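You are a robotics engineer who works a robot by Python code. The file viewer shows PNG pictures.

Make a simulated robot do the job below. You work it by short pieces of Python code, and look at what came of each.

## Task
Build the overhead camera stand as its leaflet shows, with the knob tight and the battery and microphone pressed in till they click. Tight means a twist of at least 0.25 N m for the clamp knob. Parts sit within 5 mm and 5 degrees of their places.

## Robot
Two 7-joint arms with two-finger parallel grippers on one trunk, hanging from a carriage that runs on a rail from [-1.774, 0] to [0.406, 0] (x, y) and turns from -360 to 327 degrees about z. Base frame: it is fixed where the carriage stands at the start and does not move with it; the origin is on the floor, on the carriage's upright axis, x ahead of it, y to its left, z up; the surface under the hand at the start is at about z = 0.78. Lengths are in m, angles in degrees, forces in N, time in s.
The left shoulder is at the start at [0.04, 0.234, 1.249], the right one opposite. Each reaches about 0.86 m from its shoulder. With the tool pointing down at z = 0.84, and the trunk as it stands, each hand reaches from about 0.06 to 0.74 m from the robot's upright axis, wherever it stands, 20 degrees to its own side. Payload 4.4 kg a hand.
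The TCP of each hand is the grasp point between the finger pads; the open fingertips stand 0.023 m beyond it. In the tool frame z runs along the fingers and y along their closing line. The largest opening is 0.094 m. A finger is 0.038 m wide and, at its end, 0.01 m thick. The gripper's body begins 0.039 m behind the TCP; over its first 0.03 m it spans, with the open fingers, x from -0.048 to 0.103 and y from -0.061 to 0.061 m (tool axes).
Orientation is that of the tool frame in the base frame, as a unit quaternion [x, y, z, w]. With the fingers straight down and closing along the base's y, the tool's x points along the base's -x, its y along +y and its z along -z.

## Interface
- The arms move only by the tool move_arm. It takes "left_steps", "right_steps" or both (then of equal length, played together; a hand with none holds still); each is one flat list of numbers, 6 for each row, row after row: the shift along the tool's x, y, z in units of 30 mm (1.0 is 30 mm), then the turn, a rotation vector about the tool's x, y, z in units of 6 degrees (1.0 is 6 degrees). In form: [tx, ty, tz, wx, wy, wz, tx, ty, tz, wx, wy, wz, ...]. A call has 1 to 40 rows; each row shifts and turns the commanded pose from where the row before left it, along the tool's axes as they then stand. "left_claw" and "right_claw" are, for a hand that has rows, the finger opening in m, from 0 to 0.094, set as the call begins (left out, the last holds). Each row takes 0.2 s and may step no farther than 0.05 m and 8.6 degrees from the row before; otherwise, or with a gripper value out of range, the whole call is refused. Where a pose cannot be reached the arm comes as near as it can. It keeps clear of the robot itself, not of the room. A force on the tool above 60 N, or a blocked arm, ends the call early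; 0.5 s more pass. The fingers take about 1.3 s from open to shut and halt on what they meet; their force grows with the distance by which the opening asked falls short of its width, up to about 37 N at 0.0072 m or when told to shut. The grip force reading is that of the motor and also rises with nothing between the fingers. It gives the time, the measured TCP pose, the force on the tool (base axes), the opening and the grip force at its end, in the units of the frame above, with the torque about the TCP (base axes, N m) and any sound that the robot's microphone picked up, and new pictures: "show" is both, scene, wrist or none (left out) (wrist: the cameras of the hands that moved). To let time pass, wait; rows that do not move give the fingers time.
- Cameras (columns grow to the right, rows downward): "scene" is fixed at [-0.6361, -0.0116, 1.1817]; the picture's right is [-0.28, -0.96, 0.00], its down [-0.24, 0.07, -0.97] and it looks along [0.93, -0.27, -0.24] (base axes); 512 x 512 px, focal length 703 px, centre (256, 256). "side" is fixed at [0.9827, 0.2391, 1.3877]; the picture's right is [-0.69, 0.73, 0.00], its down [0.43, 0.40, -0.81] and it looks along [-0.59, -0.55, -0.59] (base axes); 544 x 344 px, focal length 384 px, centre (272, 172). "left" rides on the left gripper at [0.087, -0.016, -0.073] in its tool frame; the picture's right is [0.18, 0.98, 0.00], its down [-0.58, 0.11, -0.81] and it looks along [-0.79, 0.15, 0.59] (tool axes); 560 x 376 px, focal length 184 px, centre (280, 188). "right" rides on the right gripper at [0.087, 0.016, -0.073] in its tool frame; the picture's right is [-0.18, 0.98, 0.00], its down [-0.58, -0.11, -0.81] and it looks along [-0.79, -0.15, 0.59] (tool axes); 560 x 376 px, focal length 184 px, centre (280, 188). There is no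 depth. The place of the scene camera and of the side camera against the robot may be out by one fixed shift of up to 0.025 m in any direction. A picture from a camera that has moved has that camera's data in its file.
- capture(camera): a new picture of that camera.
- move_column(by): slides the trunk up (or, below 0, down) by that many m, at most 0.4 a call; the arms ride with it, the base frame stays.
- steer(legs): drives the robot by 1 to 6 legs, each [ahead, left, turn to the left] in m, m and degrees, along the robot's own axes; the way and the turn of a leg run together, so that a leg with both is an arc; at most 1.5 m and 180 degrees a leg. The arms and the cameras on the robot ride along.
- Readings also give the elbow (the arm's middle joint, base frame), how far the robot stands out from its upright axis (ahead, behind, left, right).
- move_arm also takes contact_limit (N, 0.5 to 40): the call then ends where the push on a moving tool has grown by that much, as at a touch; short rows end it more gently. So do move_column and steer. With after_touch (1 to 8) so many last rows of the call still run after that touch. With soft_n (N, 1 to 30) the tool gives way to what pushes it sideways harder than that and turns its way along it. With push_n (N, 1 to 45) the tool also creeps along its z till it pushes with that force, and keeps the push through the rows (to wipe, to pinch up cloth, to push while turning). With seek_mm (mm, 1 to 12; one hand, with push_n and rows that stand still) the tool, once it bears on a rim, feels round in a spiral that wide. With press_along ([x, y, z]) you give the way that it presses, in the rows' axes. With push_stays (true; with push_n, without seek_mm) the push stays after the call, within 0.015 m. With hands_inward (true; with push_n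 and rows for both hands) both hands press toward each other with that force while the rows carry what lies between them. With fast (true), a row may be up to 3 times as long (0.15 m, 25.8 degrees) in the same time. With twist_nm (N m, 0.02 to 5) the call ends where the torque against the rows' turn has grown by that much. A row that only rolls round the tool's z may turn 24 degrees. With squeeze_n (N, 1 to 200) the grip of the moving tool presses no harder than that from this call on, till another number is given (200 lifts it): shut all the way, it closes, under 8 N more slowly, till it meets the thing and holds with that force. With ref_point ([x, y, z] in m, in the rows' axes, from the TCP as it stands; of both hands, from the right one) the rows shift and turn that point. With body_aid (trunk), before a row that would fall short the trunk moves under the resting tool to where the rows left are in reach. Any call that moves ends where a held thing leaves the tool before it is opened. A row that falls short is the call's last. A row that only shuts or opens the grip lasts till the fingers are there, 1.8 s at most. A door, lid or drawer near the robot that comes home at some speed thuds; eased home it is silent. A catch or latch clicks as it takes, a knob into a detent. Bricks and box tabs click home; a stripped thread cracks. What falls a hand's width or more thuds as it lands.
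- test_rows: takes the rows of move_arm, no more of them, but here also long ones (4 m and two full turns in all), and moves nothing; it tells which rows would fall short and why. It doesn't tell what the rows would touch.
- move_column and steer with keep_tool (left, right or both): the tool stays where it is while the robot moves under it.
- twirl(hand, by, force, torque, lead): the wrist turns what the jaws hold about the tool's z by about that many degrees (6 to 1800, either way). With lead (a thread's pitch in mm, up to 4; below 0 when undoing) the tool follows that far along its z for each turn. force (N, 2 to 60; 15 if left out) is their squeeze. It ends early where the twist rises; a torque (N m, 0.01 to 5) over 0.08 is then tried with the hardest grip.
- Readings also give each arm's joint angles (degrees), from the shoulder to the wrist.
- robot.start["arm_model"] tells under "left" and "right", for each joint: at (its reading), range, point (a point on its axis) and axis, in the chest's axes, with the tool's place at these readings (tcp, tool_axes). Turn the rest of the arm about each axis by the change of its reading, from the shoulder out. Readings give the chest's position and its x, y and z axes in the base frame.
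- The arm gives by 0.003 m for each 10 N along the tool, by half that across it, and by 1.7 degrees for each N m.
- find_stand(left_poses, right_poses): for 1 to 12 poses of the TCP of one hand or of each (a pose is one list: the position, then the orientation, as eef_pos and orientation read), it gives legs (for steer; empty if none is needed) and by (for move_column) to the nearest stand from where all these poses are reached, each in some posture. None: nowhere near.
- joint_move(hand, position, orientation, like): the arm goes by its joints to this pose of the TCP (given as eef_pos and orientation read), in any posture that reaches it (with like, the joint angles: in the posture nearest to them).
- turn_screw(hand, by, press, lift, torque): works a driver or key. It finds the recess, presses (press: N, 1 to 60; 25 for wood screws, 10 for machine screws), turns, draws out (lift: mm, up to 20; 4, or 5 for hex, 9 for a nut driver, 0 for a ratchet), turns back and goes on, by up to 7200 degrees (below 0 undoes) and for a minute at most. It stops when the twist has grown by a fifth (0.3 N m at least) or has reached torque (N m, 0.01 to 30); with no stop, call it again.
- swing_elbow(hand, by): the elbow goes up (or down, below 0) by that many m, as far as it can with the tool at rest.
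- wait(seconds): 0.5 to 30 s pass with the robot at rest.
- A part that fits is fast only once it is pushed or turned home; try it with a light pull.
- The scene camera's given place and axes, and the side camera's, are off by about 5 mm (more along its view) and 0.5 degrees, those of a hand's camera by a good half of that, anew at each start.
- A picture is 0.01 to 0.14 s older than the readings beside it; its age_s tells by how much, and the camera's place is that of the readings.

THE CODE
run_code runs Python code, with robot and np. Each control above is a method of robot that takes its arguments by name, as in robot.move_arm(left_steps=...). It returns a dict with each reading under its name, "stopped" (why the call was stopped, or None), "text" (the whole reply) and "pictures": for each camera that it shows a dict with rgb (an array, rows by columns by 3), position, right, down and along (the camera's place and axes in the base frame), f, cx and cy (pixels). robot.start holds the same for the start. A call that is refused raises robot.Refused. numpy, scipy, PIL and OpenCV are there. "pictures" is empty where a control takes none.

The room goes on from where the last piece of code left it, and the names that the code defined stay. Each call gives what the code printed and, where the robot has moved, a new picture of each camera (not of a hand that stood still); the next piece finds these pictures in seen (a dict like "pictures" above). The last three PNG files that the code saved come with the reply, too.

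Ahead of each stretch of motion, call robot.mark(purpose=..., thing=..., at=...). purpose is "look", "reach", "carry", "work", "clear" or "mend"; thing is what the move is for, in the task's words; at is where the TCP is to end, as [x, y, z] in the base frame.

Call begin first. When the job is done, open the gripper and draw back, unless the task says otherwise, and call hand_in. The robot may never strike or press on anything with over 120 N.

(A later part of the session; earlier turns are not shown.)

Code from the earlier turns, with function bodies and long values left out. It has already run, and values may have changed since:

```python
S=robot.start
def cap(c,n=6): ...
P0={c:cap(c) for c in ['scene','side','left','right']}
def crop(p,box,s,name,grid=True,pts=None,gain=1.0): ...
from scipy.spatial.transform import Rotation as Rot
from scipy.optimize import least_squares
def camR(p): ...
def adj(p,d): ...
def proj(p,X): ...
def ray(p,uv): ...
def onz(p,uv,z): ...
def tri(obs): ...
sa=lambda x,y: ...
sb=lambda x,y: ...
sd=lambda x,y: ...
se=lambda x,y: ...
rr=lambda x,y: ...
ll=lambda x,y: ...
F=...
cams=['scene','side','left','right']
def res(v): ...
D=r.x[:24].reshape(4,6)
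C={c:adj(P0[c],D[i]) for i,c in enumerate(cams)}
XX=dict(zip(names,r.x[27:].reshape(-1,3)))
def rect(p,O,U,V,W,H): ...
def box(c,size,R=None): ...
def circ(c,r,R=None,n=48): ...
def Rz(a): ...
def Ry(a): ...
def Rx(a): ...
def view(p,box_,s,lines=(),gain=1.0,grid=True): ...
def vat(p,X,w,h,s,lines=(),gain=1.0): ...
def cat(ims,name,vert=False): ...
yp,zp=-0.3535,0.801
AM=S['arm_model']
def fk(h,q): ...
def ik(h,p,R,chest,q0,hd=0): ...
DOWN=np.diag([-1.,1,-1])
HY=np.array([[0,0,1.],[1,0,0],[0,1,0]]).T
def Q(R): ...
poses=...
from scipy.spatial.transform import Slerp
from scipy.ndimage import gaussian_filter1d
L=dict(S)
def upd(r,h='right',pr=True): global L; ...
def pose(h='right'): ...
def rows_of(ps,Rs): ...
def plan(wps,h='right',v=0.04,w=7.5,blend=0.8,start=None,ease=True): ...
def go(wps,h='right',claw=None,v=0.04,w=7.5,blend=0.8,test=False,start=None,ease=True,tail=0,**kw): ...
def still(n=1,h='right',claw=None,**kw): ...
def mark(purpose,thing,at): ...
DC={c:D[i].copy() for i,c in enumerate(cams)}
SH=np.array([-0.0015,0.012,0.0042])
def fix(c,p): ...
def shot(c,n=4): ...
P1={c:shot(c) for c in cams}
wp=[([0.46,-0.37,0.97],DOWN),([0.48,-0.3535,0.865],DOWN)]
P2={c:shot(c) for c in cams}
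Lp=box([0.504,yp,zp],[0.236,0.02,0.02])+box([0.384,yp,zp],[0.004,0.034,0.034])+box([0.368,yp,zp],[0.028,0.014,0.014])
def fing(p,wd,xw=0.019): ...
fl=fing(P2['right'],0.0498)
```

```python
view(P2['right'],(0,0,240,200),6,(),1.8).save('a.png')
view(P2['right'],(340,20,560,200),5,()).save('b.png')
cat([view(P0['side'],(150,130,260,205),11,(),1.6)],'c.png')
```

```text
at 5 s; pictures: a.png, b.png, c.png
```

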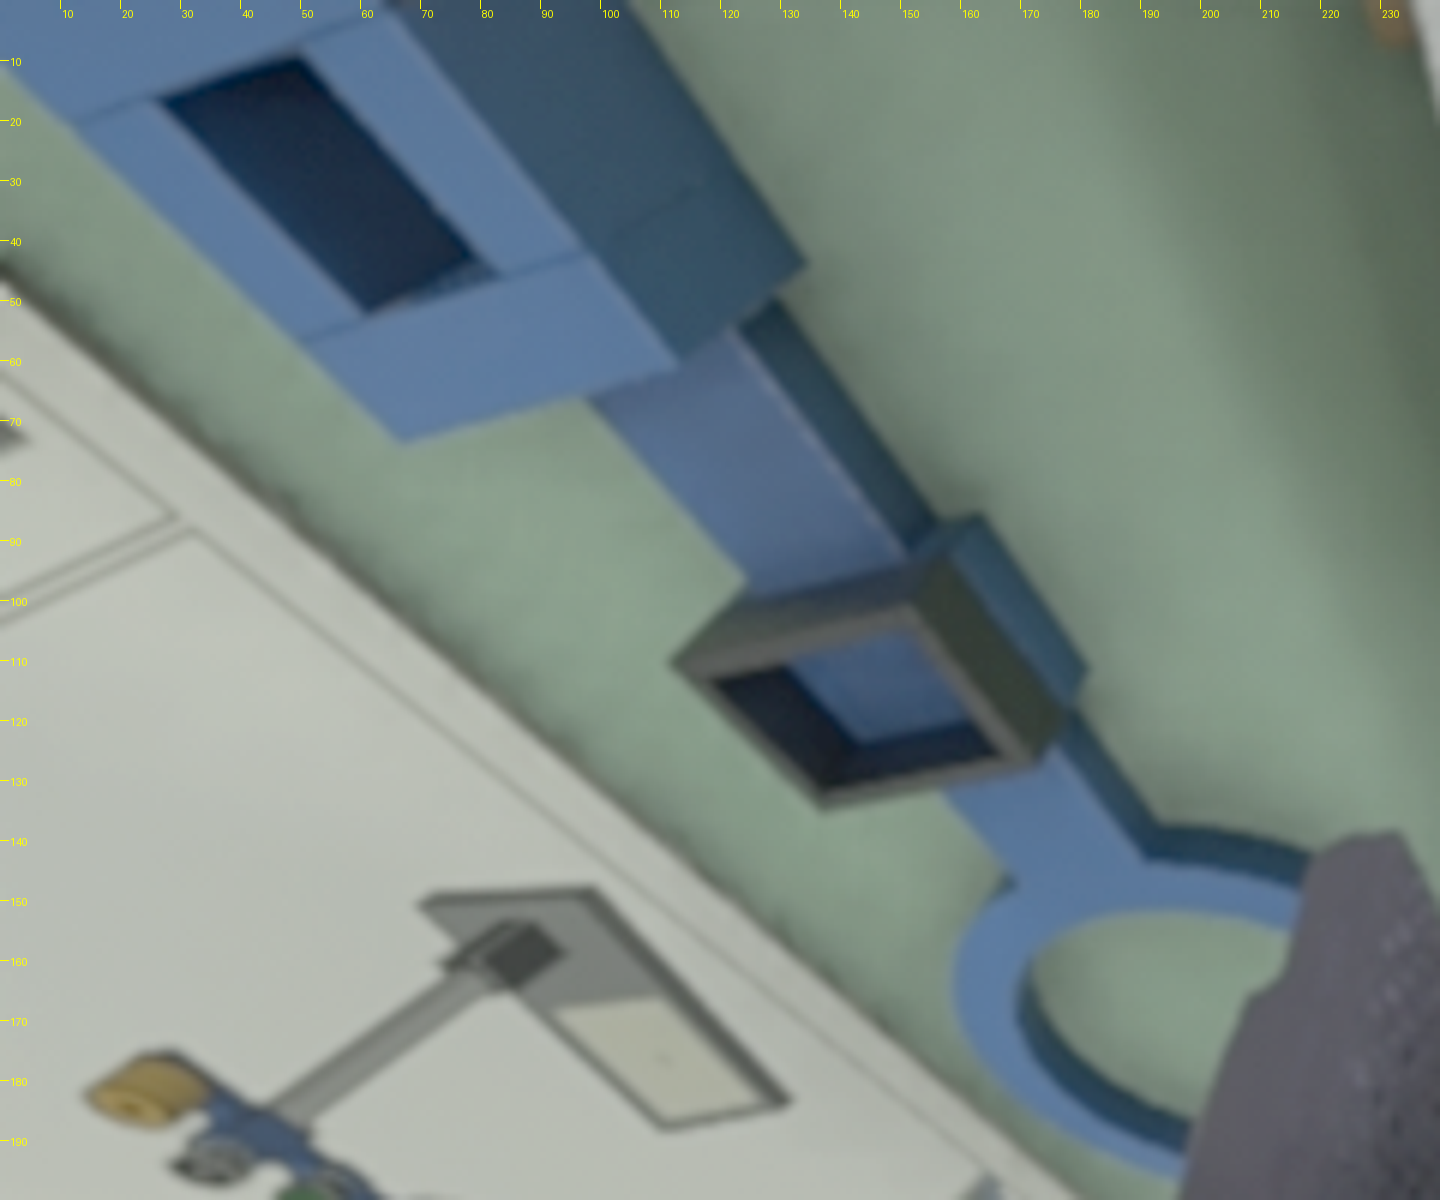

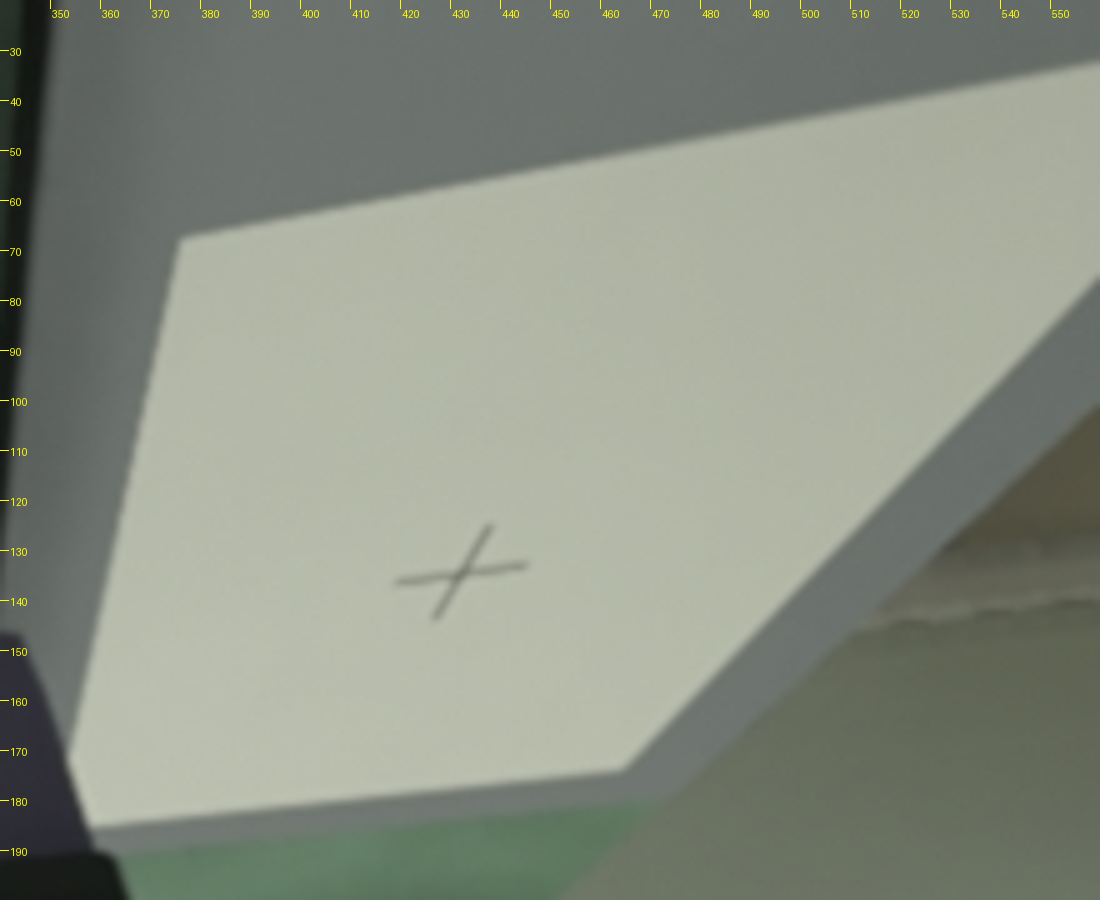

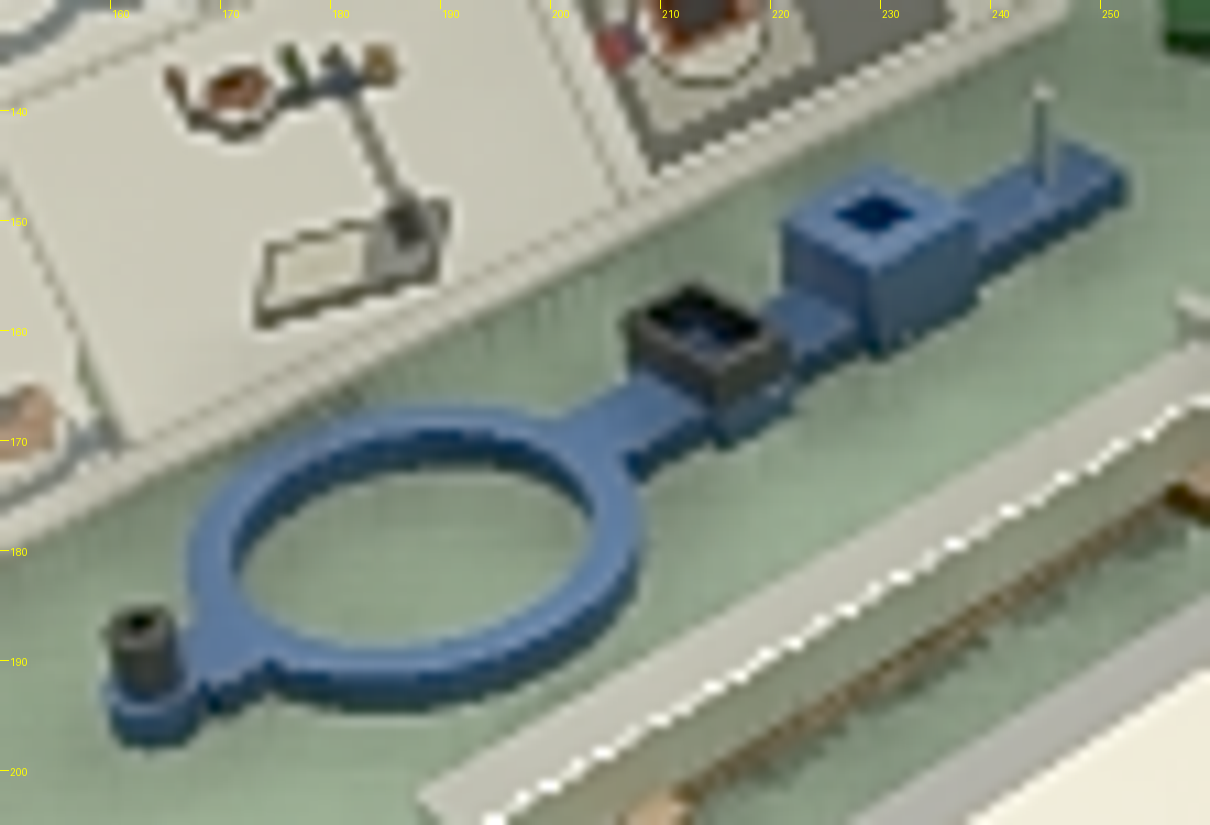

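```python
VW={'scene':('scene',P0['scene']),'side':('side',P0['side']),'left':('left',P0['left']),'right':('right',P0['right']),'r1':('right',P1['right']['raw']),'r2':('right',P2['right']['raw'])}
a2=lambda x,y:('r2',(x/6,y/6)); b2=lambda x,y:('r2',(340+x/5,20+y/5)); f2=lambda x,y:('r2',(180+x/7,110+y/7)); f1=lambda x,y:('r1',(150+x/5,100+y/5))
sg=lambda x,y:('side',(150+x/11,130+y/11))
def xing(a,b,c,d):
    h=lambda p:np.array([p[0],p[1],1.]);x=np.cross(np.cross(h(a),h(c)),np.cross(h(b),h(d)));return x[0]/x[2],x[1]/x[2]
F['paper--'].append(b2(180,238));F['paper++'].append(b2(624,770));F['cross'].append(b2(462,574));F['base++'].append(b2(668,798))
F['armhole'].append(a2(*xing((152,97),(298,50),(503,277),(366,319))))
F['batsock'].append(a2(*xing((667,661),(912,597),(1046,766),(822,812))))
F['postend-'].append(f2(780,706));F['postend+'].append(f2(878,700))
F['hub++']=[a2(681,369),sg(872,256),sb(599,331)]
F['hub+-']=[a2(401,446),sg(782,216),sb(712,322)]
F['hub++b']=[a2(810,264),sg(878,358)]
F['bs++']=[a2(1046,766),sg(717,368)]
F['bs+-']=[a2(822,812),sg(620,320)]
F['bs--']=[a2(667,661),sg(692,280),sb(673,303)]
F['bs-+']=[a2(912,597),sg(786,326),sb(556,314)]
# finger observations: (view,uv),tcp pose,(sx, y)
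T1=P1['right']['tcp'];T2=P2['right']['tcp']
s2=lambda x,y:('scene',(242+x/10,234+y/10)); d2=lambda x,y:('side',(204+(x-700)/10,125+y/10))
w2=0.0498/2;w1=0.0939/2
FO=[(f2(372,201),T2,1,-w2,0),(f2(494,452),T2,-1,-w2,0),(f2(946,108),T2,1,w2,0),
(f1(256,218),T1,1,-w1,0),(f1(373,390),T1,-1,-w1,0),(f1(1025,96),T1,1,w1,0),(f1(991,318),T1,-1,w1,0),
(s2(250,506),T2,1,w2,0),(s2(195,510),T2,1,w2,1),(s2(141,457),T2,-1,w2,1),(s2(470,430),T2,-1,-w2,0),(s2(535,483),T2,1,-w2,0),(s2(588,478),T2,1,-w2,1),
(d2(1045,500),T2,-1,w2,1),(d2(1152,440),T2,1,w2,1)]
def BA(pr=True):
    global DC,SH,XX,C,FP
    names=list(F)
    X0=np.array([tri([(fix(*VW[c]),np.array(uv)) for c,uv in F[n]])[0] for n in names])
    def cs(v):
        D=v[:24].reshape(4,6);out={}
        for k,(c,p) in VW.items():
            q=adj(p,D[cams.index(c)])
            if c in('scene','side'):q['position']=q['position']+v[24:27]
            out[k]=q
        return out
    def fpt(v,T,sx,y,o): return T[0]+T[1]@[sx*v[27],y+np.sign(y)*(o*v[28]+v[30]),v[29]]
    def res(v):
        D=v[:24].reshape(4,6);X=v[31:].reshape(-1,3);K=cs(v);r=[]
        for n,x in zip(names,X):
            for c,uv in F[n]: r+=list((proj(K[c],x)-uv)/(0.35 if c in cams else 0.6))
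        for (c,uv),T,sx,y,o in FO: r+=list((proj(K[c],fpt(v,T,sx,y,o))-uv)/(0.4 if c in cams else 0.7))
        for i in range(4):
            k=1 if i<2 else 0.55
            r+=list(D[i,:3]/(0.005*k))+list(D[i,3:]/np.radians(0.4*k))
        r+=list(v[24:27]/0.012)+[(v[27]-0.018)/0.002,(v[28]-0.0095)/0.001,(v[29]-0.0225)/0.0007,v[30]/0.0005]
        return np.array(r)
    r=least_squares(res,np.concatenate([np.zeros(27),[0.018,0.01,0.023,0],X0.ravel()]),loss='soft_l1',x_scale=0.001)
    v=r.x;D=v[:24].reshape(4,6);DC={c:D[i].copy() for i,c in enumerate(cams)};SH=v[24:27];FP=v[27:31]
    C=cs(v);XX=dict(zip(names,v[31:].reshape(-1,3)))
    print(D[:,:3],np.degrees(D[:,3:]),SH,FP)
    if pr:
        for n in names: print(n,XX[n],[np.round(proj(C[c],XX[n])-uv,1).tolist() for c,uv in F[n]])
        print([np.round(proj(C[c],fpt(v,T,sx,y,o))-uv,1).tolist() for (c,uv),T,sx,y,o in FO])
BA()
```

```text
[[-0.0028  0.0003  0.    ]
 [ 0.0001 -0.0015  0.0007]
 [ 0.0014 -0.002  -0.0016]
 [-0.     -0.0023  0.0028]] [[-0.0631 -0.1492  0.2928]
 [ 0.0286 -0.1313  0.019 ]
 [ 0.0615  0.1926  0.197 ]
 [-0.2666  0.2914  0.0641]] [-0.0024  0.0116  0.0031] [0.0179 0.0097 0.0223 0.0006]
paper++ [ 0.5957 -0.1507  0.7969] [[-0.6, -0.1], [0.0, 0.2], [-0.0, 0.1], [-0.2, -0.4], [-0.2, 0.3]]
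paper+- [ 0.5958 -0.2811  0.7964] [[-0.3, -0.1], [-0.3, 0.1], [-0.0, -0.1], [-0.1, -0.1]]
paper-- [ 0.4575 -0.2809  0.7969] [[-0.0, 0.2], [0.1, -0.2], [0.2, -0.2], [-0.2, 0.6]]
paper-+ [ 0.4573 -0.1515  0.7972] [[-0.1, 0.0], [-0.0, -0.1], [-0.1, -0.0]]
cross [ 0.5265 -0.2156  0.7968] [[0.1, -0.0], [0.2, 0.2], [0.1, -0.1], [-0.1, 0.3]]
base-- [ 0.3417 -0.3005  0.7955] [[-0.1, 0.1], [-0.1, -0.2]]
base-+ [ 0.3437 -0.1319  0.7954] [[0.1, -0.0], [0.1, 0.1]]
base++ [ 0.6112 -0.1314  0.7953] [[0.0, -0.0], [-0.1, 0.1], [0.1, -0.3]]
base+- [ 0.6107 -0.2998  0.7953] [[0.5, 0.1], [0.2, -0.5], [0.3, 0.2]]
sock++ [ 0.3962 -0.1975  0.8564] [[0.2, -0.2], [0.3, 0.6]]
sock+- [ 0.3956 -0.2359  0.8561] [[-0.0, 0.0], [-0.0, -0.1]]
sock-- [ 0.3561 -0.2355  0.857 ] [[-0.2, 0.2], [-0.2, -0.4]]
sock-+ [ 0.3569 -0.1974  0.8576] [[0.1, -0.1], [0.2, 0.2]]
ring [ 0.7462 -0.174   0.8165] [[0.1, 0.2], [0.1, -0.1], [0.1, 0.4]]
cam [ 0.7244 -0.2839  0.8342] [[0.1, 0.2], [0.0, -0.2], [0.1, 0.2]]
knob [ 0.187  -0.1571  0.8011] [[0.0, -0.0], [0.1, 0.1]]
mictip [ 0.2627 -0.2439  0.7851] [[-0.1, 0.1], [-0.2, -0.2]]
michead [ 0.2595 -0.1867  0.7928] [[0.0, -0.0], [0.0, 0.0]]
weight [ 0.2569 -0.2989  0.8086] [[0.0, -0.0], [0.0, 0.0]]
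armhole [ 0.4014 -0.4626  0.8083] [[-0.1, -0.1], [-0.2, 0.1], [-0.1, 0.0], [0.0, -0.2]]
armpin [ 0.3409 -0.4645  0.8178] [[-0.0, 0.1], [-0.1, -0.1]]
micsock [ 0.6245 -0.4569  0.8063] [[0.3, 0.1], [0.2, 0.2], [0.3, 0.4], [-0.1, 0.1]]
batsock [ 0.4592 -0.4607  0.804 ] [[0.1, 0.0], [0.0, 0.3], [0.6, 1.6], [-0.4, -0.3]]
batt [ 0.2466 -0.4933  0.84  ] [[-0.0, 0.0], [-0.0, -0.1]]
bush [ 0.2613 -0.3914  0.7986] [[-0.0, 0.0], [-0.0, -0.1]]
stud [ 0.3375 -0.3505  0.803 ] [[-0.2, 0.2], [-0.2, -0.6]]
postend- [ 0.621  -0.3606  0.81  ] [[-0.1, -0.0], [-0.4, -0.1], [0.0, 0.1], [-0.0, -0.1], [0.4, -0.4]]
postend+ [ 0.6213 -0.3414  0.8103] [[-0.3, -0.2], [-0.2, -0.0], [-0.1, -0.1], [-0.0, -0.1], [0.0, -0.5]]
leafcorner [ 0.6867 -0.5336  0.783 ] [[-0.1, -0.2], [-0.3, 0.0], [0.1, -0.1]]
hub++ [ 0.4192 -0.444   0.8088] [[-0.2, -0.0], [-0.0, 1.0], [-0.1, -0.1]]
hub+- [ 0.4198 -0.4793  0.8087] [[0.3, -0.5], [-0.4, -0.0], [0.1, -0.5]]
hub++b [ 0.4187 -0.4437  0.7802] [[-0.2, 0.2], [0.3, 0.2]]
bs++ [ 0.4711 -0.4413  0.8045] [[-0.2, 0.2], [0.2, 0.3]]
bs+- [ 0.4724 -0.4788  0.8036] [[0.2, -0.2], [-0.1, -0.3]]
bs-- [ 0.4481 -0.4794  0.8041] [[0.0, 0.3], [0.1, -0.4], [-0.0, 0.3]]
bs-+ [ 0.4463 -0.4419  0.805 ] [[-0.3, 0.7], [0.9, 0.1], [-0.1, 0.3]]
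[[-0.3, -0.3], [-0.3, -0.4], [-1.5, 0.1], [0.9, 0.2], [0.8, 0.2], [0.7, -0.1], [0.3, -1.3], [0.3, 0.0], [0.3, 0.1], [-0.1, -0.1], [-0.1, -0.3], [0.1, -0.2], [0.1, -0.2], [-0.2, 0.4], [-0.1, 0.0]]
at 5 s; pictures: none, as the robot has not moved
```

```python
print(onz(C['r2'],(234,1),0.81),onz(C['r2'],(276,1),0.81))
mark('reach','post',[0.48,-0.351,0.809])
go([([0.48,-0.351,0.809],DOWN)],v=0.025)
still(1,claw=0.0)
P3={c:shot(c) for c in ['right','scene','side']}
```

```text
[ 0.4076 -0.3616  0.81  ] [ 0.4113 -0.3413  0.81  ]
t: 6.6
right_eef_pos: [0.4819, -0.3499, 0.8106]
right_orientation: [-0.001, 1.0, -0.001, -0.001]
right_force: [-0.9, -0.1, -0.8]
right_ft_torque: [-0.01, 0.03, 0.0]
right_grip_width: 0.0498
right_gripper_force: 0.0
right_joint angles: [24.3, 31.0, -42.9, 60.3, 43.1, -66.4, 15.8]
right_elbow: [0.1973, -0.4095, 1.1219]
right joints allow a turn about the tool's z of: [220.0, -200.0]
chest position: [0.0009, 0.0011, 1.4164]
--
t: 7.7
right_eef_pos: [0.4818, -0.352, 0.8102]
right_orientation: [0.002, 1.0, 0.002, 0.001]
right_force: [0.3, -0.6, 0.1]
right_mean force: [-0.45, -0.02, 0.17]
right_ft_torque: [-0.05, -0.02, 0.04]
right_grip_width: 0.0195
right_gripper_force: 37.1
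right_joint angles: [24.2, 31.1, -42.6, 60.4, 43.2, -66.2, 15.9]
right_elbow: [0.1977, -0.4095, 1.1247]
right joints allow a turn about the tool's z of: [220.0, -200.0]
chest position: [0.0009, 0.0008, 1.4164]
--
at 8 s; pictures: scene, right, side
```

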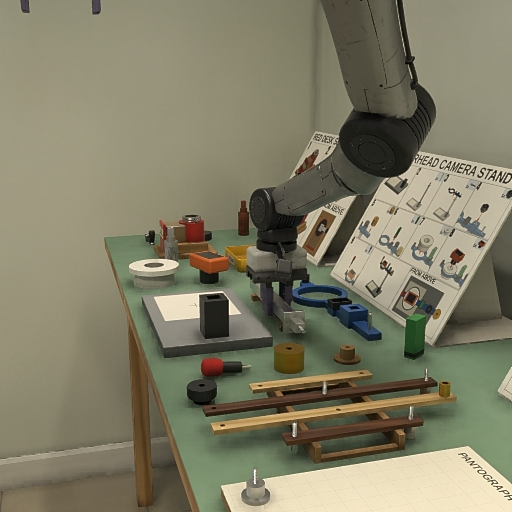

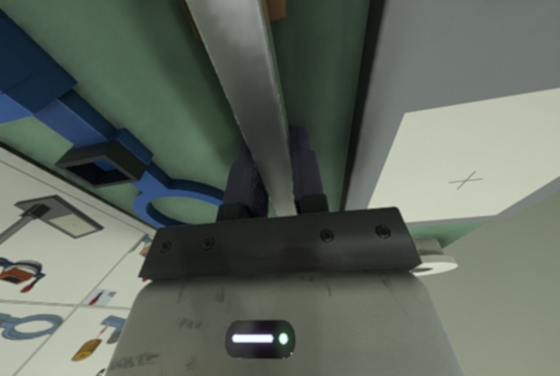

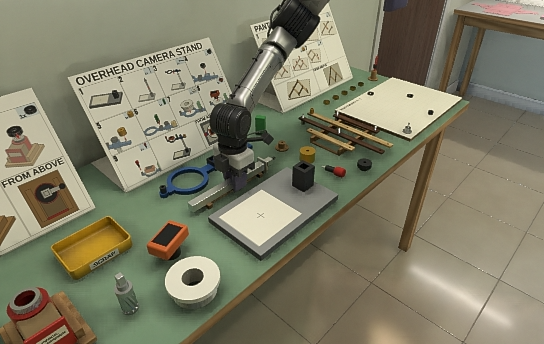

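```python
SOCK=np.array([0.3762,-0.2166,0.8565])
tg,Rg=pose()
foot_t=Rg.T@(np.array([0.621,-0.352,0.800])-tg);foot_t[1]=0;print(foot_t)
tgt=SOCK+[0,0,0.010]-HY@foot_t
wp=[([0.48,-0.351,0.875],DOWN),(tgt+[0.005,-0.008,0.03],HY),(tgt,HY)]
mark('carry','post',tgt-[0,0,0.07])
if go(wp,test=True): go(wp,tail=2)
P4={c:shot(c) for c in ['right','scene','side']}
def postlines(t,R):
    f=t+R@foot_t;u=R[:,0]
    return box(f+u*0.118,[0.236,0.02,0.02],R)+box(f+u*0.238,[0.004,0.034,0.034],R)+box(f+u*0.254,[0.028,0.014,0.014],R)
Lp=postlines(*pose());Ls=box(SOCK-[0,0,0.03],[0.0385,0.0385,0.06])+box(SOCK,[0.021,0.021,0.0])
cat([vat(P4['scene'],SOCK+[0,0,0.015],50,70,12,Lp+Ls,1.5),vat(P4['side'],SOCK+[0,0,0.015],50,70,12,Lp+Ls,1.5)],'a.png')
cat([vat(P4['scene'],SOCK+[0,0,0.25],50,70,12,Lp+Ls,1.5),vat(P4['side'],SOCK+[0,0,0.25],50,70,12,Lp+Ls,1.5)],'b.png')
```

```text
[-0.1392  0.      0.0105]
20 rows: every row is in reach
t: 12.4
right_eef_pos: [0.375, -0.2245, 1.0045]
right_orientation: [-0.499, -0.501, -0.499, 0.501]
right_force: [-0.2, 0.5, -1.2]
right_mean force: [-0.04, 0.16, -1.97]
right_ft_torque: [-0.04, 0.0, -0.01]
right_grip_width: 0.0195
right_gripper_force: 37.1
right_joint angles: [-2.4, 25.0, -4.8, 86.0, 115.3, -87.5, 82.0]
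right_elbow: [0.056, -0.3881, 1.0794]
right joints allow a turn about the tool's z of: [120.0, -260.0]
chest position: [0.0001, 0.001, 1.4191]
--
box [189, 253, 239, 323] s 12
box [279, 126, 329, 196] s 12
box [185, 98, 235, 168] s 12
box [285, 31, 335, 101] s 12
at 12 s; pictures: scene, right, side, a.png, b.png
```

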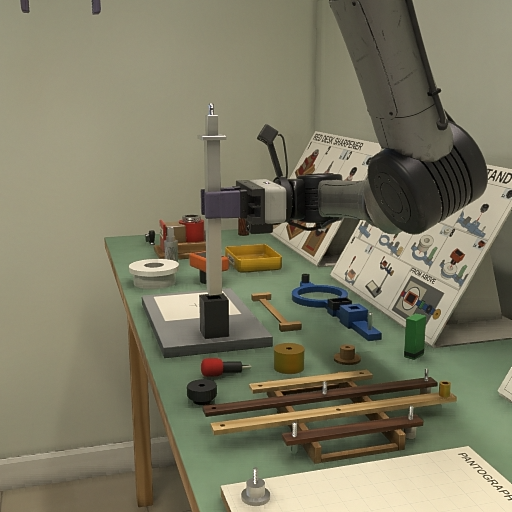

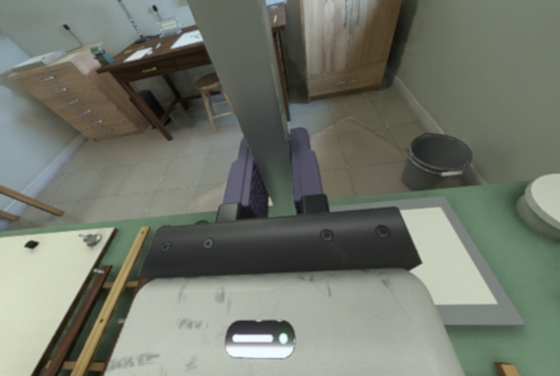

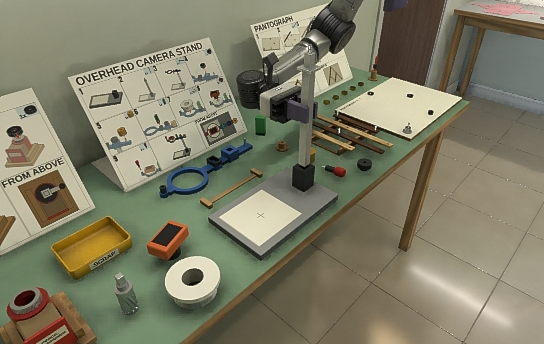

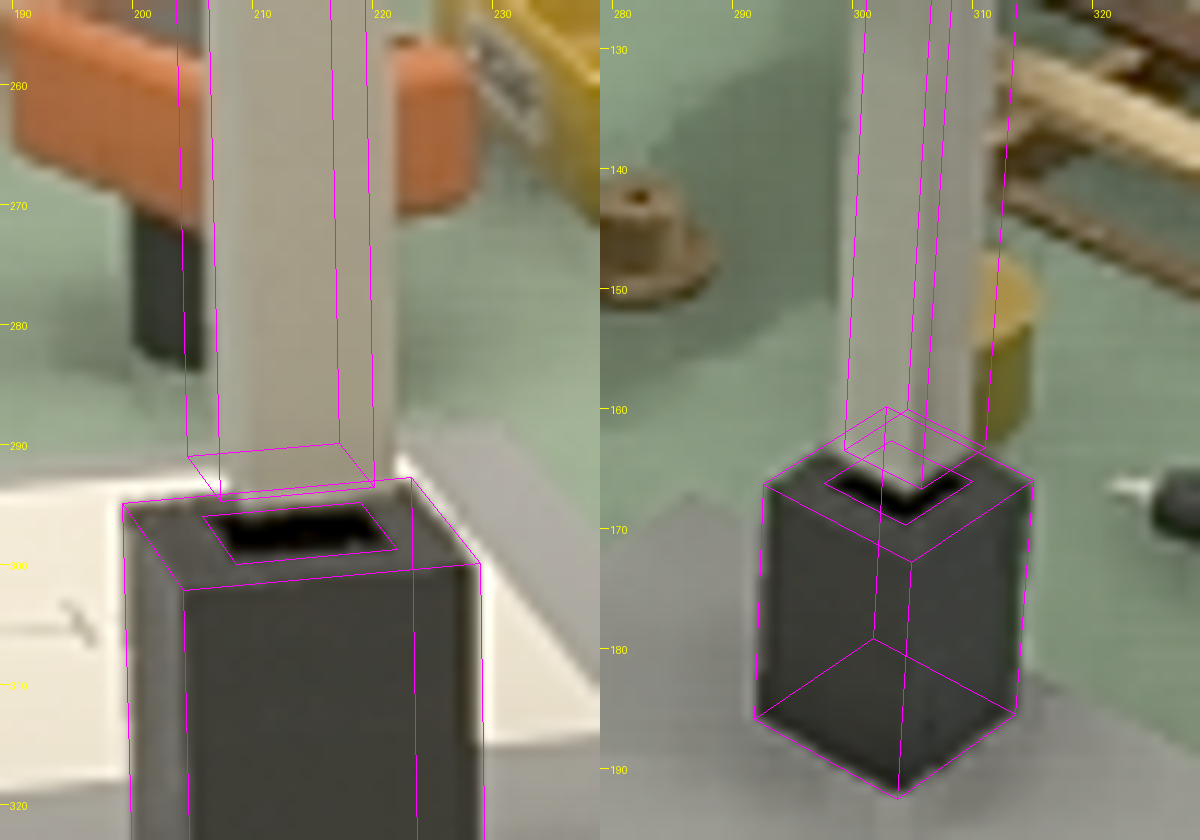

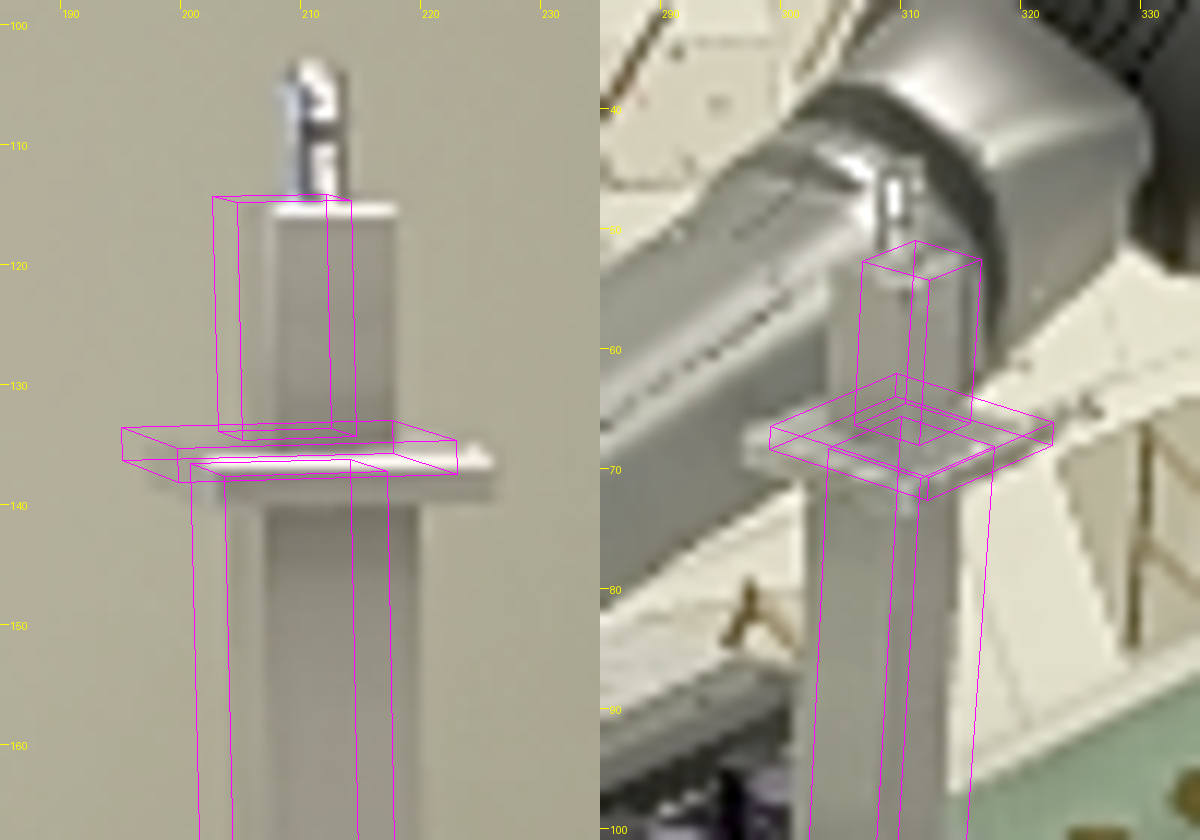

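```python
from scipy.ndimage import map_coordinates
def strip(p,c,z0,z1,half=0.03,n=241):
    """mean colour profile across the vertical axis through c (xy), offsets in m along the level direction square to the view"""
    d=np.array([c[0],c[1],0])-p['position']*[1,1,0];d/=np.linalg.norm(d);e=np.array([d[1],-d[0],0])
    s=np.linspace(-half,half,n);z=np.linspace(z0,z1,40)
    X=np.array([c[0],c[1],0])+s[None,:,None]*e+z[:,None,None]*np.array([0,0,1.])
    uv=proj(p,X)-0.5
    pr=np.stack([map_coordinates(p['rgb'][...,k].astype(float),[uv[...,1],uv[...,0]],order=3) for k in range(3)],-1).mean(0)
    return s,pr,e
from scipy.signal import find_peaks
def edges(p,c,z0,z1,half=0.03,thr=1.0):
    s,pr,e=strip(p,c,z0,z1,half,int(half*2/0.0001)+1)
    g=np.linalg.norm(gaussian_filter1d(pr,3,axis=0,order=1),axis=1)*10
    k,_=find_peaks(g,height=max(thr,g.max()*0.15))
    return [(round(s[i]*1000,1),int(g[i])) for i in k],e
for c in ['scene','side']:
    print(c)
    for nm,p,z0,z1 in [('sock',C[c],0.815,0.845),('sock',P4[c],0.815,0.845),('low',P4[c],0.875,0.895),('mid',P4[c],0.90,0.93),('mid2',P4[c],0.93,0.97),('top',P4[c],1.04,1.085)]:
        E,e=edges(p,SOCK,z0,z1,0.034);print(nm,[(float(a),b) for a,b in E])
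    print(e)
```

```text
scene
sock [(-22.4, 130), (-15.4, 36), (22.7, 186), (24.8, 42)]
sock [(-22.4, 121), (-15.4, 34), (22.7, 174), (24.8, 47)]
low [(-20.7, 45), (-13.7, 12), (-11.3, 80), (12.8, 32)]
mid [(-12.9, 11), (-10.9, 57), (-8.9, 11), (13.3, 36), (18.2, 12), (22.6, 10)]
mid2 [(-13.1, 16), (-10.3, 54), (-8.1, 15), (12.7, 14)]
top [(-10.1, 14), (-7.7, 5), (-5.5, 15), (-3.1, 4), (11.3, 6), (13.4, 24)]
[-0.2114 -0.9774  0.    ]
side
sock [(-30.9, 15), (-27.0, 58), (22.9, 9), (26.4, 63), (30.0, 13)]
sock [(-30.9, 12), (-27.1, 44), (22.9, 8), (26.4, 54), (30.0, 11)]
low [(-13.3, 18), (-10.1, 8), (1.8, 18), (5.9, 8), (10.5, 7), (13.6, 31), (21.6, 7), (24.8, 37), (28.0, 8)]
mid [(-17.0, 10), (-14.0, 44), (-10.8, 9), (2.1, 11), (13.6, 18)]
mid2 [(-13.7, 24), (-10.4, 6), (10.1, 6), (13.6, 28), (17.0, 4), (20.0, 4), (24.5, 4), (29.3, 4)]
top [(-26.7, 16), (-22.6, 16), (-16.5, 15), (-14.0, 23), (9.6, 15), (12.5, 90), (15.4, 21)]
[-0.6118  0.791   0.    ]
at 12 s; pictures: none, as the robot has not moved
```

```python
def rel(ds,h='right',**kw):
    t,R=pose(h);rows=[]
    for d in ds: rows+=[float(x) for x in R.T@np.array(d[:3])/0.03]+([0.,0.,0.] if len(d)==3 else [float(x) for x in R.T@np.array(d[3:])/6])
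    a={h+'_steps':rows}
    if 'claw' in kw:a[h+'_claw']=kw.pop('claw')
    return upd(robot.move_arm(**a,**kw),h)
r=rel([[0.0012,0.0006,-0.003]]+[[0,0,-0.005]]*2+[[0,0,-0.01]]*6,contact_limit=8)
```

```text
t: 16.1
right_eef_pos: [0.3762, -0.2249, 0.9378]
right_orientation: [-0.5, -0.499, -0.498, 0.502]
right_force: [-1.2, 1.1, 1.1]
right_ft_torque: [0.06, 0.1, 0.03]
right_grip_width: 0.0195
right_gripper_force: 36.8
right_joint angles: [1.3, 22.1, -7.4, 70.9, 113.2, -90.8, 71.1]
right_elbow: [0.0781, -0.3719, 1.0738]
right joints allow a turn about the tool's z of: [120.0, -240.0]
chest position: [0.0002, 0.0009, 1.419]
stopped in row 9 (right hand): the force on the tool changed by as much as was asked; the commanded pose now lies on the row's line, as far along as the tool got
--
at 16 s; pictures: scene, right, side
```

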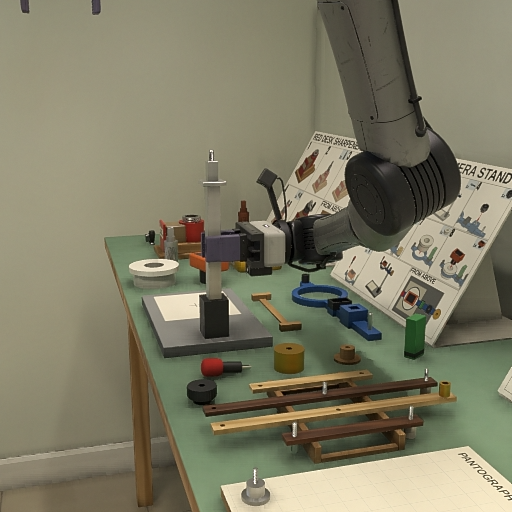

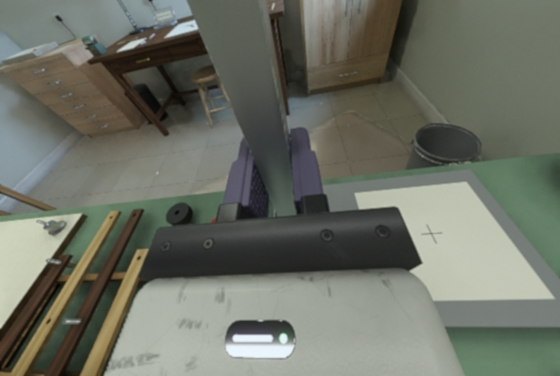

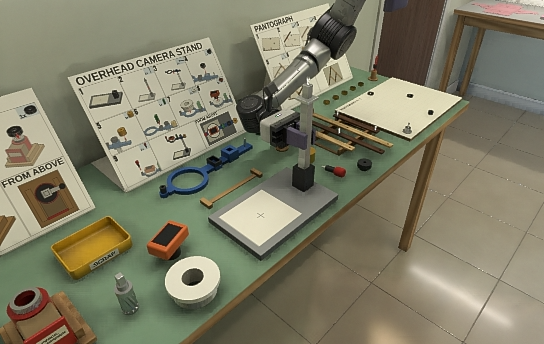

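```python
HUB=np.array([0.4014,-0.4624,0.8085]);ya=np.degrees(np.arctan2(XX['micsock'][1]-XX['armpin'][1],XX['micsock'][0]-XX['armpin'][0]));print(ya)
RA=Rz(ya)@DOWN
t,R=pose()
wp=[(t+[0,-0.065,0.005],R),([0.40,-0.45,0.90],RA),(HUB+[0,0,0.05],RA)]
if go(wp,test=True):
    mark('clear','post',t)
    still(1,claw=0.062)
    mark('reach','arm',HUB)
    go(wp,tail=1)
P5={c:shot(c) for c in ['right','scene','side']}
def armlines(h,R):
    # h: centre of hub's top face
    o=lambda x,y,z:h+R@[x,y,z]
    return box(o(0,0,-0.014),[0.0358,0.0358,0.028],R)+box(o(0,0,0),[0.0158,0.0158,0],R)+box(o(0.058,0,-0.0045),[0.0245,0.0375,0],R)+circ(o(0.15,0,-0.018),0.039,R)+circ(o(0.15,0,-0.018),0.05,R)+circ(o(-0.0605,0,0.0095),0.003,R)+circ(o(-0.0605,0,-0.018),0.003,R)+circ(o(0.223,0,-0.002),0.007,R)
view(P5['right'],(120,0,440,230),4,armlines(HUB,Rz(ya)),1.4).save('a.png')
for c in ['scene','side']:
    print(c)
    for nm,p,z0,z1 in [('sock',P5[c],0.815,0.845),('low',P5[c],0.875,0.895),('top',P5[c],0.98,1.02),('tenon',P5[c],1.045,1.06)]:
        E,e=edges(p,SOCK,z0,z1,0.034);print(nm,[(float(a),b) for a,b in E])
def postl(c,z0): 
    f=np.array([c[0],c[1],z0]);u=np.array([0,0,1.])
    return box(f+u*0.118,[0.02,0.02,0.236])+box(f+u*0.238,[0.036,0.036,0.004])+box(f+u*0.254,[0.015,0.015,0.028])+circ(f+u*0.286,0.004)
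cat([vat(P5[c],SOCK+[0,0,0.2],50,60,12,postl(SOCK,0.7955),1.2) for c in['scene','side']],'b.png')
```

```text
1.5493637693511835
20 rows: every row is in reach
t: 17.5
right_eef_pos: [0.3773, -0.2249, 0.937]
right_orientation: [-0.499, -0.5, -0.501, 0.501]
right_force: [-0.1, -0.6, 0.3]
right_mean force: [-0.31, 0.33, -0.16]
right_ft_torque: [0.0, 0.01, 0.01]
right_grip_width: 0.0616
right_gripper_force: 0.0
right_joint angles: [1.3, 22.1, -7.3, 70.8, 113.3, -90.9, 70.7]
right_elbow: [0.0781, -0.3719, 1.0738]
right joints allow a turn about the tool's z of: [120.0, -240.0]
chest position: [0.0002, 0.0009, 1.4191]
--
t: 22.0
right_eef_pos: [0.4008, -0.4642, 0.8605]
right_orientation: [-0.013, 1.0, -0.002, 0.001]
right_force: [-0.2, -1.0, 0.2]
right_ft_torque: [0.01, 0.01, 0.01]
right_grip_width: 0.0616
right_gripper_force: 0.1
right_joint angles: [8.4, 47.2, -29.9, 78.2, 48.7, -68.4, 9.9]
right_elbow: [0.1039, -0.5009, 1.1589]
right joints allow a turn about the tool's z of: [260.0, -190.0]
chest position: [0.0003, 0.0009, 1.4191]
--
scene
sock [(-22.4, 125), (-15.4, 34), (22.7, 183), (24.8, 45)]
low [(-20.7, 45), (-11.7, 111), (-9.5, 34), (11.4, 26)]
top [(-31.9, 5), (-27.7, 2), (-25.4, 3), (-21.1, 2), (-18.8, 2), (-16.9, 5), (-15.0, 3), (-13.5, 1), (-11.8, 6), (-6.4, 4), (9.6, 3), (11.7, 10), (13.8, 1)]
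tenon [(-11.0, 5), (-9.1, 12), (-6.2, 6), (8.1, 9), (9.9, 25), (11.9, 8)]
side
sock [(-30.9, 14), (-27.1, 55), (22.9, 9), (26.4, 62), (30.0, 13)]
low [(-13.4, 9), (-1.6, 7), (1.6, 22), (5.5, 8), (10.4, 7), (13.5, 31), (21.7, 7), (24.8, 37), (28.0, 8)]
top [(-17.4, 14), (-14.2, 21), (-10.9, 3), (10.1, 3), (12.7, 14), (15.4, 14), (17.9, 4)]
tenon [(-28.5, 23), (-17.5, 23), (-13.5, 17), (-10.4, 18), (7.3, 25), (10.0, 109), (12.8, 28)]
box [186, 138, 236, 198] s 12
box [283, 59, 333, 119] s 12
at 22 s; pictures: scene, right, side, a.png, b.png
```

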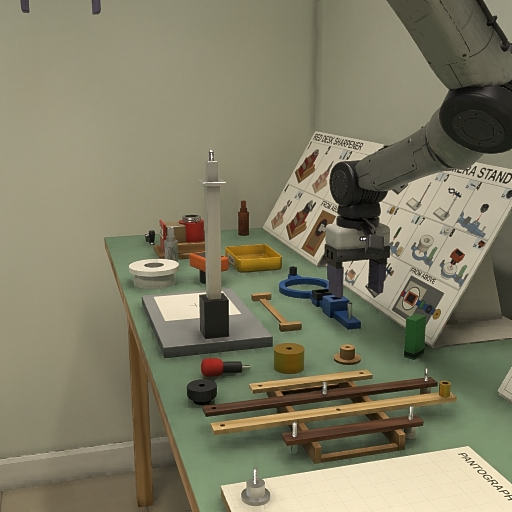

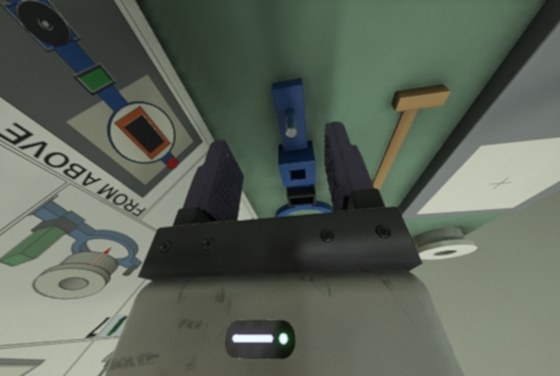

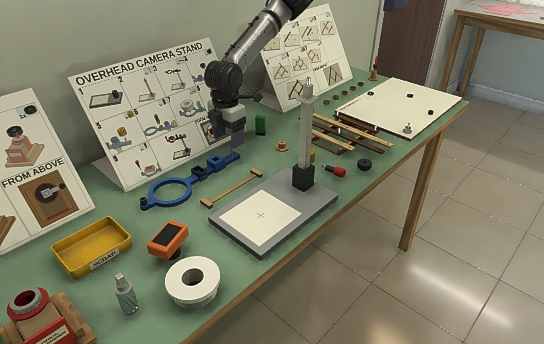

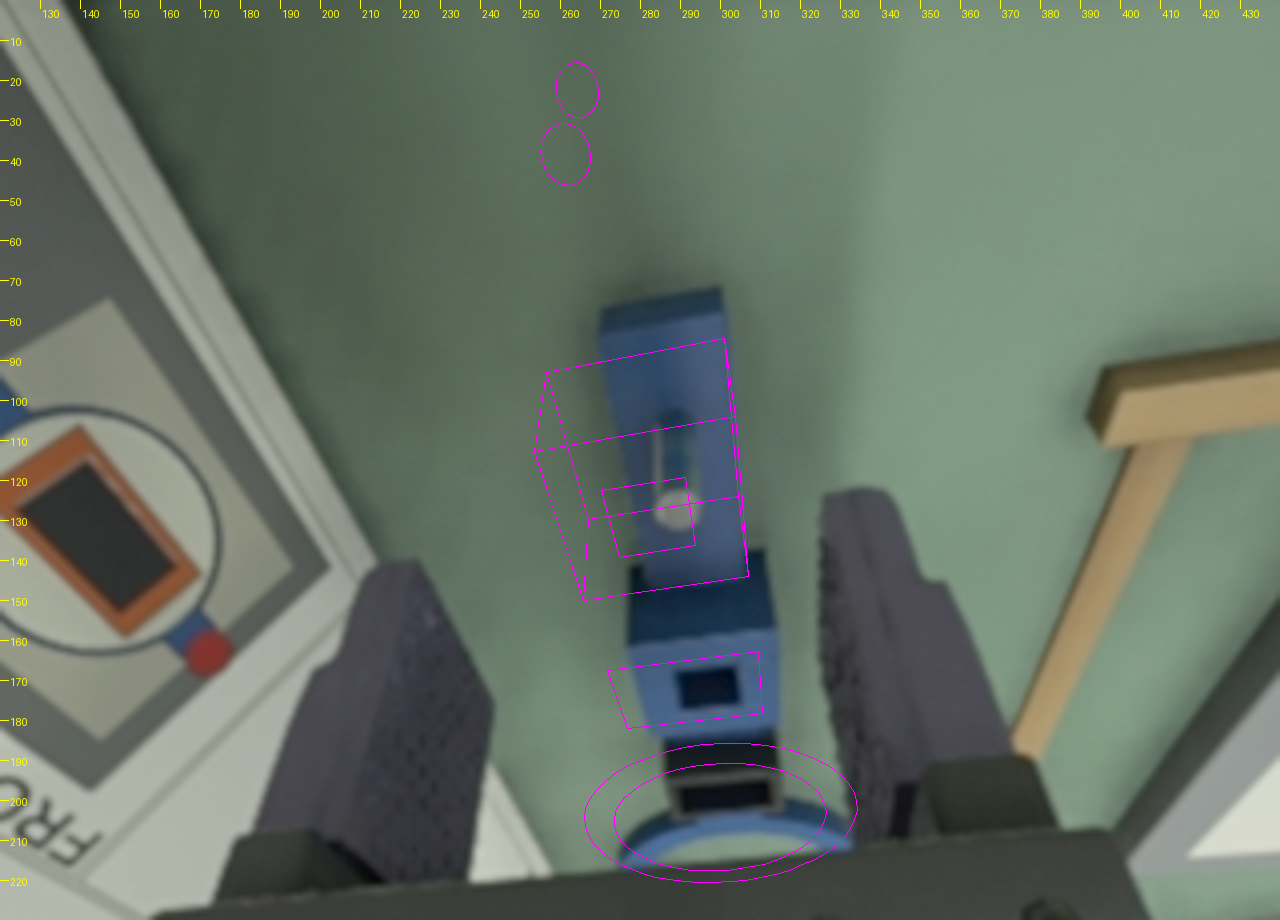

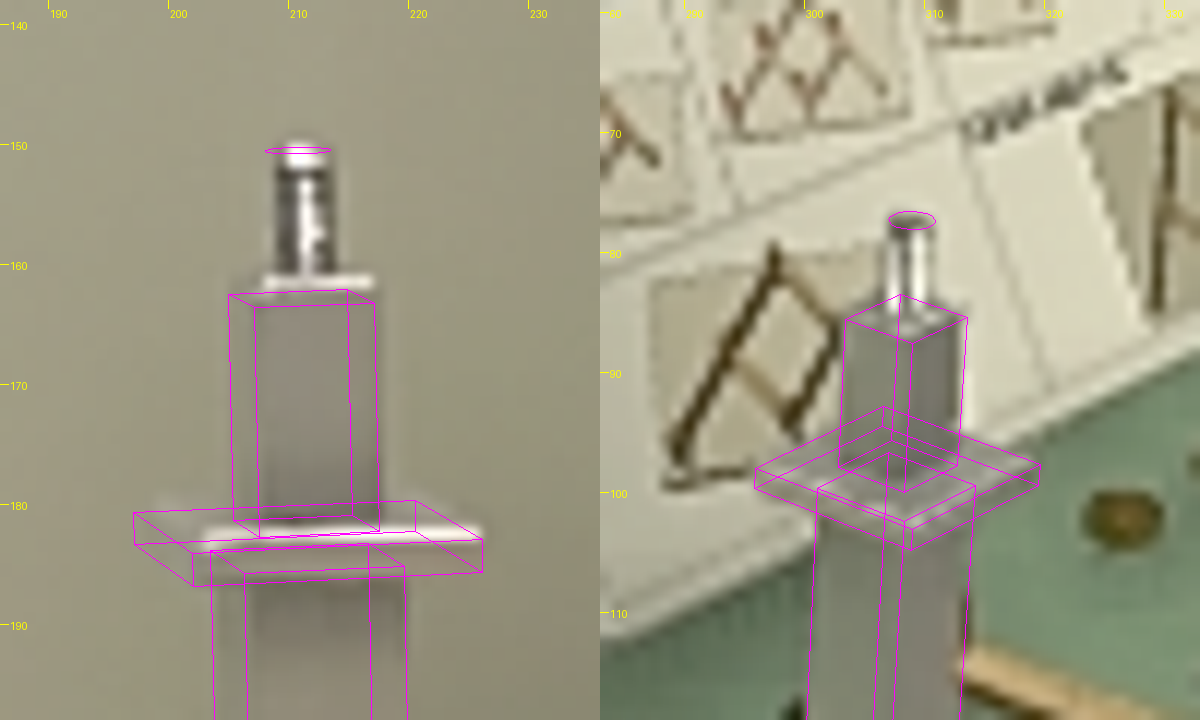

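```python
cat([view(P4['scene'],(190,110,400,270),3.5,(),1.6),view(P4['side'],(225,40,325,150),5,(),1.6)],'a.png')
cat([view(P5['scene'],(270,150,430,340),4,(),1.6),view(P5['side'],(130,50,270,220),4.5,(),1.6)],'b.png')
cat([view(P2['scene'],(230,140,330,300),4,(),1.6),view(P2['side'],(190,60,290,190),5,(),1.6)],'c.png')
```

```text
at 22 s; pictures: a.png, b.png, c.png
```

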